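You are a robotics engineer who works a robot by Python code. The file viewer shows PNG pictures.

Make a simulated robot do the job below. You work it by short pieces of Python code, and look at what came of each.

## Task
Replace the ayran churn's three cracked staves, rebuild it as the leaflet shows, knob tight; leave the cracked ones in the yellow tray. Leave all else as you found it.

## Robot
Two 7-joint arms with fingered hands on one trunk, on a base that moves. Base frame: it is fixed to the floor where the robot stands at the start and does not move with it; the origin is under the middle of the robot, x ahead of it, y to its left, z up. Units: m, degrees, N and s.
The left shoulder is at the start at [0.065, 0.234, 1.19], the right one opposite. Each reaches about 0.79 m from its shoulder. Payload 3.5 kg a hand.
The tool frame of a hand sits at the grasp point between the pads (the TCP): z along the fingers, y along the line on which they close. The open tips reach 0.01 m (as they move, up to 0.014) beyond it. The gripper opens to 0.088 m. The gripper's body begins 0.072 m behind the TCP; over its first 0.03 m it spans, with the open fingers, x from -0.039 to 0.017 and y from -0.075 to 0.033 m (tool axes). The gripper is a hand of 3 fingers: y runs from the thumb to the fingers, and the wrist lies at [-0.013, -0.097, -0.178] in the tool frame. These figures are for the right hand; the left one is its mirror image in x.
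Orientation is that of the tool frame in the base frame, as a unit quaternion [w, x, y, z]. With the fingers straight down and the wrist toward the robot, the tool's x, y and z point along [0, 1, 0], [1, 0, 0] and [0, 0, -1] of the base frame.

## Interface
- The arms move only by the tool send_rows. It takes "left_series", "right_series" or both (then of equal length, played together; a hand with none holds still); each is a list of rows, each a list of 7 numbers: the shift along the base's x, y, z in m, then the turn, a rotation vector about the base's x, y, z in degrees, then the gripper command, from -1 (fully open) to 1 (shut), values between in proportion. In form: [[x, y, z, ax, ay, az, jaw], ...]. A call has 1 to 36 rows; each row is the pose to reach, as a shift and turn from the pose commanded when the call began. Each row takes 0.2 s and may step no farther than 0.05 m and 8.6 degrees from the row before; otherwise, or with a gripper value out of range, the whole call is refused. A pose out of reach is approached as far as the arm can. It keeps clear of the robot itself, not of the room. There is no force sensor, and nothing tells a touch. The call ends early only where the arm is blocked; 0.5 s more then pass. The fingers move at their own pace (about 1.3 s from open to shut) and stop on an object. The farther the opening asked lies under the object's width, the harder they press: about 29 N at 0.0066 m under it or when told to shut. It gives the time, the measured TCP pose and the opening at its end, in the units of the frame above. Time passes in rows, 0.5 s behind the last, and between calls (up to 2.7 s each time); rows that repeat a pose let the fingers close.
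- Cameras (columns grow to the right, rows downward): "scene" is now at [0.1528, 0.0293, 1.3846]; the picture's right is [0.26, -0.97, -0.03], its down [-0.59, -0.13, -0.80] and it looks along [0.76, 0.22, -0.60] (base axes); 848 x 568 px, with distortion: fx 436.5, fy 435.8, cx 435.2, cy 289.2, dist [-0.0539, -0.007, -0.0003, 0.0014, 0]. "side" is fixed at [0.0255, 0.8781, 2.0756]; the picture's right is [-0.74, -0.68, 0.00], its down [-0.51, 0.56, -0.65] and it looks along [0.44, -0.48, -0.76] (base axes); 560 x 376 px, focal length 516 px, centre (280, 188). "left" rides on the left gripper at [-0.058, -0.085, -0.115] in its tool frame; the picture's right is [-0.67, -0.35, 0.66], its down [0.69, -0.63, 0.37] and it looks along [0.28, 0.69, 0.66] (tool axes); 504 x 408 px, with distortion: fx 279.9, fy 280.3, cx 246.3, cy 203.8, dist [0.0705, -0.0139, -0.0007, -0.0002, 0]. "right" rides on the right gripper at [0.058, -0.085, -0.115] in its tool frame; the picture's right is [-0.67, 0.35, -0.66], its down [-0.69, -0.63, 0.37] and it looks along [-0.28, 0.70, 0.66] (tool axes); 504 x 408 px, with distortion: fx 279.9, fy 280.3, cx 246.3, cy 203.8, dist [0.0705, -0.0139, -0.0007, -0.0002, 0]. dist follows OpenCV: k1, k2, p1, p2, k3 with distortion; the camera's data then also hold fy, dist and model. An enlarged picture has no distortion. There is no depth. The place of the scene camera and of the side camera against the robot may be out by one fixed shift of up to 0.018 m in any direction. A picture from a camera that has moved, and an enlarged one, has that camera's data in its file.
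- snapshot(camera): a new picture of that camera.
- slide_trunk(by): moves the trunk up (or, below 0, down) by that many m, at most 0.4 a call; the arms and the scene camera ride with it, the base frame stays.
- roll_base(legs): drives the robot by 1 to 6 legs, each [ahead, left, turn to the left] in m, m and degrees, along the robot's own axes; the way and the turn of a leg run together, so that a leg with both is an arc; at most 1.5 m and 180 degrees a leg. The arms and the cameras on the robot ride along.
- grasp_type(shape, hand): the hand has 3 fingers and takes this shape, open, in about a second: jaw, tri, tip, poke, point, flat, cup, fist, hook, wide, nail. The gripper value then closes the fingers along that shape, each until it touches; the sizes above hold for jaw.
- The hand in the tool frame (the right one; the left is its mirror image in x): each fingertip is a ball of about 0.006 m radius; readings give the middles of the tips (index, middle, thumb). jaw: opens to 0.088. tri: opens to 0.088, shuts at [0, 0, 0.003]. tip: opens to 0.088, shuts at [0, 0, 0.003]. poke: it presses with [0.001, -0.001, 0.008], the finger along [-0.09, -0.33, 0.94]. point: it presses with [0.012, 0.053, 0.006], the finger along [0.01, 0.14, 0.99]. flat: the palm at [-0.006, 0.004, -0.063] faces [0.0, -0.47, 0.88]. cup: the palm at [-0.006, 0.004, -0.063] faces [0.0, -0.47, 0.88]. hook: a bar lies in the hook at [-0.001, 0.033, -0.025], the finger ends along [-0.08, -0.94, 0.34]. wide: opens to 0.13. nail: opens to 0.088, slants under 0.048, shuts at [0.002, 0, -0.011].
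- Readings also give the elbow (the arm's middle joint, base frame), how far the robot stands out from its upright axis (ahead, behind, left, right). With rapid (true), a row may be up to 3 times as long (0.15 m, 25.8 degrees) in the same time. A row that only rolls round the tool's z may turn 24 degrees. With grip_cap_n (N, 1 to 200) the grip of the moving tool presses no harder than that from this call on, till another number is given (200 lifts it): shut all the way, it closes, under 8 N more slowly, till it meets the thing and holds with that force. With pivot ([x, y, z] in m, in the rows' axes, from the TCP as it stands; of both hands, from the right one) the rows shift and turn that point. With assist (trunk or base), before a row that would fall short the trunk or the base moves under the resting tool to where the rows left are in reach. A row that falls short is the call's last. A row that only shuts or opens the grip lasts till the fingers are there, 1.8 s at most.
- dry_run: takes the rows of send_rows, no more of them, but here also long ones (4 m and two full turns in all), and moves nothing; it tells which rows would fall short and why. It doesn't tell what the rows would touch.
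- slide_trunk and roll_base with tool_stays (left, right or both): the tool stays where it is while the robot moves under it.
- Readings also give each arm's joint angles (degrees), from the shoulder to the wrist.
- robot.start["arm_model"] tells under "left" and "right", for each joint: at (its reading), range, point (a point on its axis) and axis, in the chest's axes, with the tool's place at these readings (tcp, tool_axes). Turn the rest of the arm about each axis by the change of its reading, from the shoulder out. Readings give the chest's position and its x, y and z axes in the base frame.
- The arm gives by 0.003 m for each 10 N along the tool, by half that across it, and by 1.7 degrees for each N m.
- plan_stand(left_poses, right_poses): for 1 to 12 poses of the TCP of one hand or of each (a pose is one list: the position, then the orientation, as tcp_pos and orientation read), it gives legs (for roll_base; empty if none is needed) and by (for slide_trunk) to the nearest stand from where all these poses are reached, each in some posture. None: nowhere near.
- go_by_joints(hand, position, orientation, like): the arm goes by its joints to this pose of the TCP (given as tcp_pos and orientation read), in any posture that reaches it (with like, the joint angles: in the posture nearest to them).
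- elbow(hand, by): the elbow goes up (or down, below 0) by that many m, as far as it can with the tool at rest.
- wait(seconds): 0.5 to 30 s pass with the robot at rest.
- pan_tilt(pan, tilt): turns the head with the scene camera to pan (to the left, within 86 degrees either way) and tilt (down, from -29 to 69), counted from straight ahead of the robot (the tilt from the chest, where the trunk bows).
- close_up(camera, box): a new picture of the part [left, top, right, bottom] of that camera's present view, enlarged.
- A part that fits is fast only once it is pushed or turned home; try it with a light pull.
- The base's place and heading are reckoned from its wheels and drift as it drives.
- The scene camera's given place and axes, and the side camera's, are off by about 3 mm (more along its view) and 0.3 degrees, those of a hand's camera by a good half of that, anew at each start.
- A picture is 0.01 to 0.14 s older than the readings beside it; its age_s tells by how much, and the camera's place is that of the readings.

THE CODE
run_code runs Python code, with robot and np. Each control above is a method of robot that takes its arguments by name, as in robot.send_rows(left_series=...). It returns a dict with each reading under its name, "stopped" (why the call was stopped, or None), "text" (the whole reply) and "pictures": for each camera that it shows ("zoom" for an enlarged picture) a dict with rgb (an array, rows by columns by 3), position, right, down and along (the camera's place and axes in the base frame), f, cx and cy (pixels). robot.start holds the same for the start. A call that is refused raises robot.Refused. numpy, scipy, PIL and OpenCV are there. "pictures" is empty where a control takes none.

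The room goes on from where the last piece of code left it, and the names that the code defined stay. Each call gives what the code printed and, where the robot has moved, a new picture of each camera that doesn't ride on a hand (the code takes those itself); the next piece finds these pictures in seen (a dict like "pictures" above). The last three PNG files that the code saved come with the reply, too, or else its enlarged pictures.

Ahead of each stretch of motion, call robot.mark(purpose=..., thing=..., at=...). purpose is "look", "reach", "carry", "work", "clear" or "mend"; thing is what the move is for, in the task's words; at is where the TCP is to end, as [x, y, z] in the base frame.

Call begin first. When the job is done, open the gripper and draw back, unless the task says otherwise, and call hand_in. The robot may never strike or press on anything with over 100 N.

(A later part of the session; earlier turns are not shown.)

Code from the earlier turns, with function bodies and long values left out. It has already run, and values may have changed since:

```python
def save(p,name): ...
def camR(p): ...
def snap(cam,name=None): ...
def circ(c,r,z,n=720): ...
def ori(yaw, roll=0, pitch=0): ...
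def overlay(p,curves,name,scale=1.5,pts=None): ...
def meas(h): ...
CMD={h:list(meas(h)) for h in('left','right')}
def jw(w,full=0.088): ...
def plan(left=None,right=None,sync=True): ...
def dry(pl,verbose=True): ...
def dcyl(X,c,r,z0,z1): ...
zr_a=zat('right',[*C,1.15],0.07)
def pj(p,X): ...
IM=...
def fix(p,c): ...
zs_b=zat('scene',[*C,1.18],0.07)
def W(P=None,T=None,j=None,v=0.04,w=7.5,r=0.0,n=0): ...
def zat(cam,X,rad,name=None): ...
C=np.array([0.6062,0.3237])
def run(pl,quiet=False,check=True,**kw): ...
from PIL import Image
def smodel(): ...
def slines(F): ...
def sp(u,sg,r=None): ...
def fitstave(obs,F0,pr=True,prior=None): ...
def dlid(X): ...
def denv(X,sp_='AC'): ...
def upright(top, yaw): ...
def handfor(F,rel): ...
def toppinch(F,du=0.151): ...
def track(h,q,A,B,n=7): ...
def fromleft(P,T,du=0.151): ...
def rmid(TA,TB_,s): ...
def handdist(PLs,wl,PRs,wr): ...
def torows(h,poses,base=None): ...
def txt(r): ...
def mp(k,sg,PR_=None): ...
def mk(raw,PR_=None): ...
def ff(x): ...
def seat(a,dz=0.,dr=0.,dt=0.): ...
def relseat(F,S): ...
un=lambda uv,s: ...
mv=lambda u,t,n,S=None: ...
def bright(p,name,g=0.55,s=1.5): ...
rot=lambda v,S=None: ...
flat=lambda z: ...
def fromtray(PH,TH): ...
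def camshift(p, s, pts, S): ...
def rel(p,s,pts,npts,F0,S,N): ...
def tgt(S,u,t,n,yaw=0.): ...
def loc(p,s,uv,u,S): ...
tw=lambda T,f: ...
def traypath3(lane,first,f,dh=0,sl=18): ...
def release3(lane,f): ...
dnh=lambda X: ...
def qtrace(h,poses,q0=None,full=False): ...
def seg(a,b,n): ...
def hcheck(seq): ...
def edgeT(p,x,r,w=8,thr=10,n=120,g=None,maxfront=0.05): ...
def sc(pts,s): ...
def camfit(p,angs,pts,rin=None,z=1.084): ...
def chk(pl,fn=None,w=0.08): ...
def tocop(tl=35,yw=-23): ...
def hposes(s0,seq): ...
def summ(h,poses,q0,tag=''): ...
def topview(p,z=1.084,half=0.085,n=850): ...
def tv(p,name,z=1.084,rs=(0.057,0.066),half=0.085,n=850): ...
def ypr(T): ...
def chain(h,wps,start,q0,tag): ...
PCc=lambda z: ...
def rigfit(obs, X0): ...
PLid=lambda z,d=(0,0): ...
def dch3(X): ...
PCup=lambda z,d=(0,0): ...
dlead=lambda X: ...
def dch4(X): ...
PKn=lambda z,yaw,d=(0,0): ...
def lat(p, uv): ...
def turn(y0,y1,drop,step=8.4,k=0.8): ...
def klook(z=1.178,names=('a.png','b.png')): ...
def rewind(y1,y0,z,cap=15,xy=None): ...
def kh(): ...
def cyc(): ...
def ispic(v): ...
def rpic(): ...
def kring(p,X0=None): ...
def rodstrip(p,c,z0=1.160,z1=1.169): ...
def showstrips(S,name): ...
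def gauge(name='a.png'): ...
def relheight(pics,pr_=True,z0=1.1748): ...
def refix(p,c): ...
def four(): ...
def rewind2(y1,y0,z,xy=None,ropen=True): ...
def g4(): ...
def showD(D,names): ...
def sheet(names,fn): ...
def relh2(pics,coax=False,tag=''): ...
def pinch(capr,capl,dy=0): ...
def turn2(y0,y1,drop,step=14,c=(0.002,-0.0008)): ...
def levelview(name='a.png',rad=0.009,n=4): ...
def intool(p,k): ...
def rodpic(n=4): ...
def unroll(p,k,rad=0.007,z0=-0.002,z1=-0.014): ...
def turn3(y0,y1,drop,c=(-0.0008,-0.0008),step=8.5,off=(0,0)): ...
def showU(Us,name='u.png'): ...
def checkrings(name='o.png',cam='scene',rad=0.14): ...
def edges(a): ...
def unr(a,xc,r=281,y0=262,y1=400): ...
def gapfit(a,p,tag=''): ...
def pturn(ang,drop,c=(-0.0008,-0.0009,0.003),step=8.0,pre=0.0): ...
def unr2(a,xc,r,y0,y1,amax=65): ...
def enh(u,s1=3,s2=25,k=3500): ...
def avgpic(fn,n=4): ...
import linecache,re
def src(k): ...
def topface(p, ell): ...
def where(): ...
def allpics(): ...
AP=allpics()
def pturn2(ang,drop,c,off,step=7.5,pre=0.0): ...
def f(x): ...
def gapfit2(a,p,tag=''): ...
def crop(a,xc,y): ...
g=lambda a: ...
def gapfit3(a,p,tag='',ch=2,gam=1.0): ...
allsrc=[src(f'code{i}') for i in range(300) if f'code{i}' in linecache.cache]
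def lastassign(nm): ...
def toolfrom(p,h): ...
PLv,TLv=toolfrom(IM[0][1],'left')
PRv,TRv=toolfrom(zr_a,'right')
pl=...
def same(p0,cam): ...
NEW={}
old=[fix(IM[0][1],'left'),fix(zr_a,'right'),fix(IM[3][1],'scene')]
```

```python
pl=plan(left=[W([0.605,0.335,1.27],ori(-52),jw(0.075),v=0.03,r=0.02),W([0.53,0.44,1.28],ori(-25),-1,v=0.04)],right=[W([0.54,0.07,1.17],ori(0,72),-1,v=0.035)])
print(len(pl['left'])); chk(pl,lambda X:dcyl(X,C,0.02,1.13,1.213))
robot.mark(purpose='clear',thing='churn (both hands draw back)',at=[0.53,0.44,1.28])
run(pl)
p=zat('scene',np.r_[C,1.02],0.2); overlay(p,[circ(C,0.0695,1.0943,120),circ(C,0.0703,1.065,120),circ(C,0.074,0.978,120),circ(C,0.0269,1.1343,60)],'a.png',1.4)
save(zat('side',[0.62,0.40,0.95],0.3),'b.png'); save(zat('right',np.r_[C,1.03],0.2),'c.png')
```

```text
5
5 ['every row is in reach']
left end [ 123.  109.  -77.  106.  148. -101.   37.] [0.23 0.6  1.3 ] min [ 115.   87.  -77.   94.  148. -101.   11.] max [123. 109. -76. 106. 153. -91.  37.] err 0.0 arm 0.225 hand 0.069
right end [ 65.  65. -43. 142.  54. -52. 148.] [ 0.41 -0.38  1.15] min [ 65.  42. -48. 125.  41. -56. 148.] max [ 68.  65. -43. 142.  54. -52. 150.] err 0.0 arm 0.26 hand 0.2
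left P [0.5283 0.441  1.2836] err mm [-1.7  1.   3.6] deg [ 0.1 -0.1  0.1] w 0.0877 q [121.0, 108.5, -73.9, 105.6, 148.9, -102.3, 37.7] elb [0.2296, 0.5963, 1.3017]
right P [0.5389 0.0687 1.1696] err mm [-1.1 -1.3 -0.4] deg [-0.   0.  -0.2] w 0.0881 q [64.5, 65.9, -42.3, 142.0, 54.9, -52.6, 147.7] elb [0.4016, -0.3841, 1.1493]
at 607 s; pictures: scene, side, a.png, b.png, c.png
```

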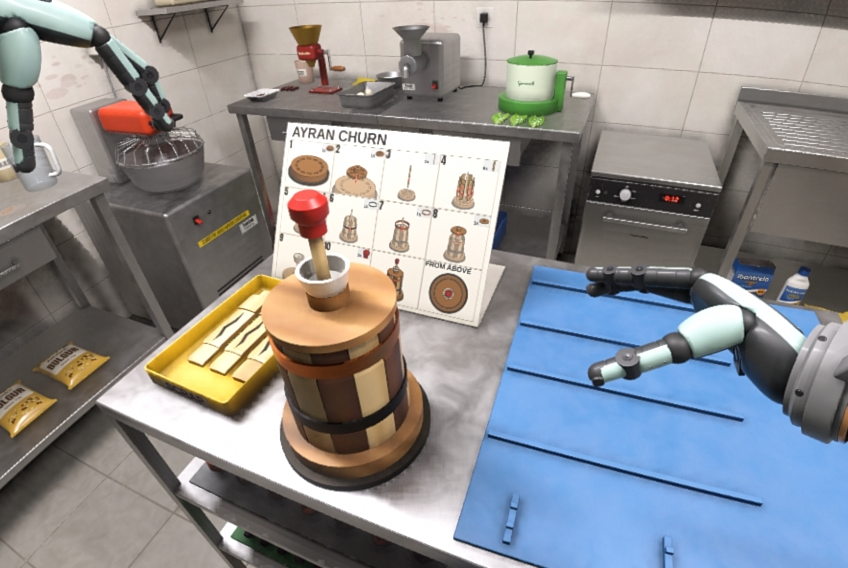

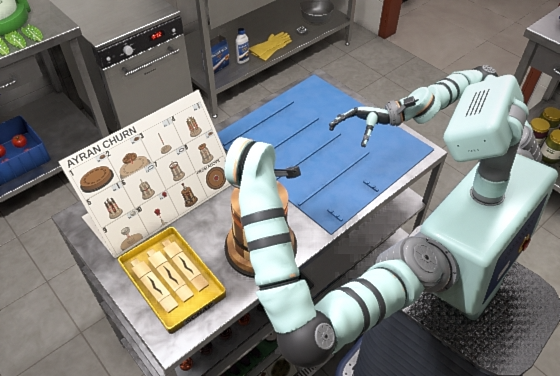

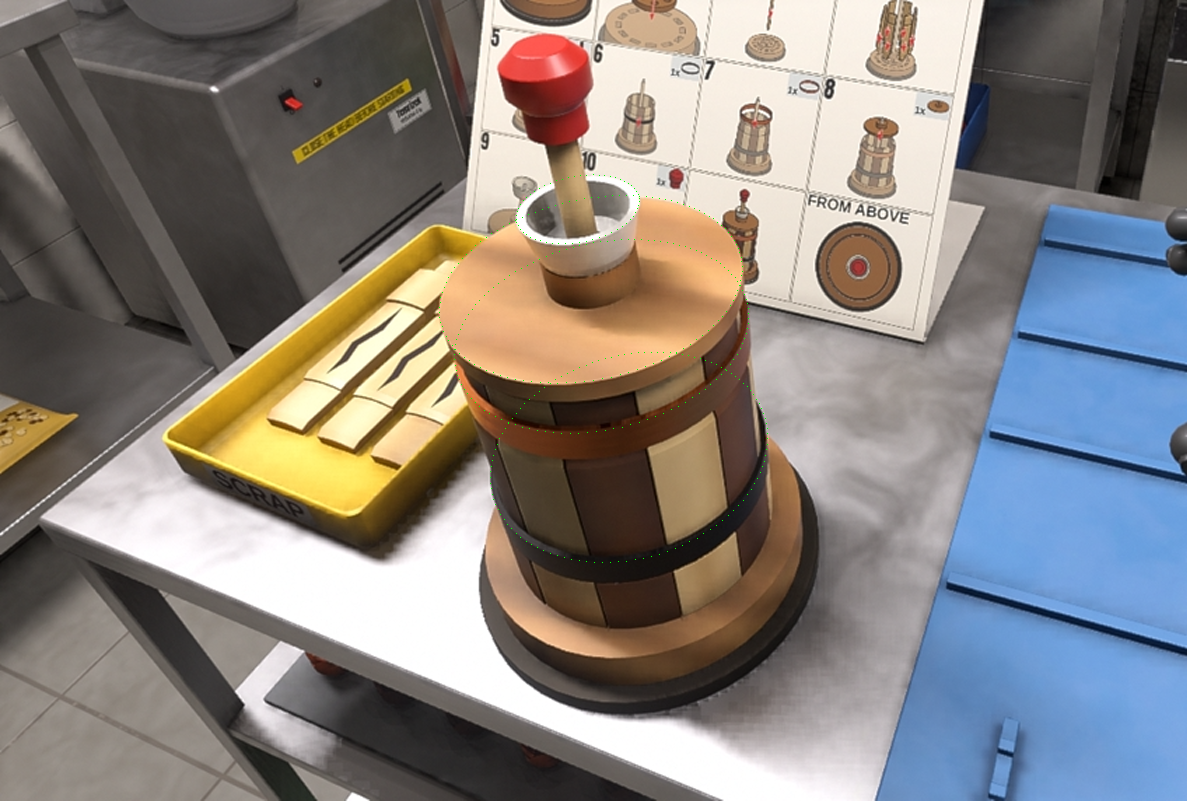

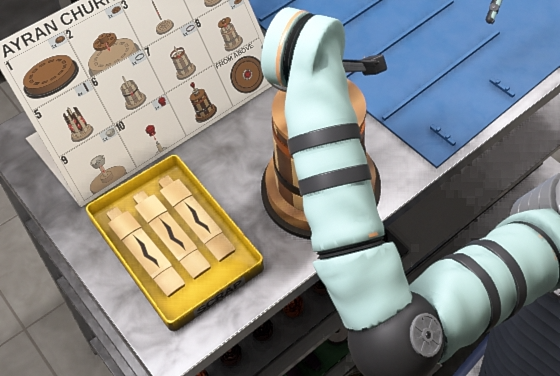

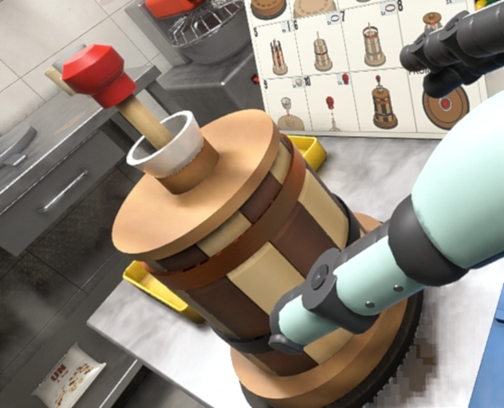

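Request:
hand_in()

```text
Handed in.
```

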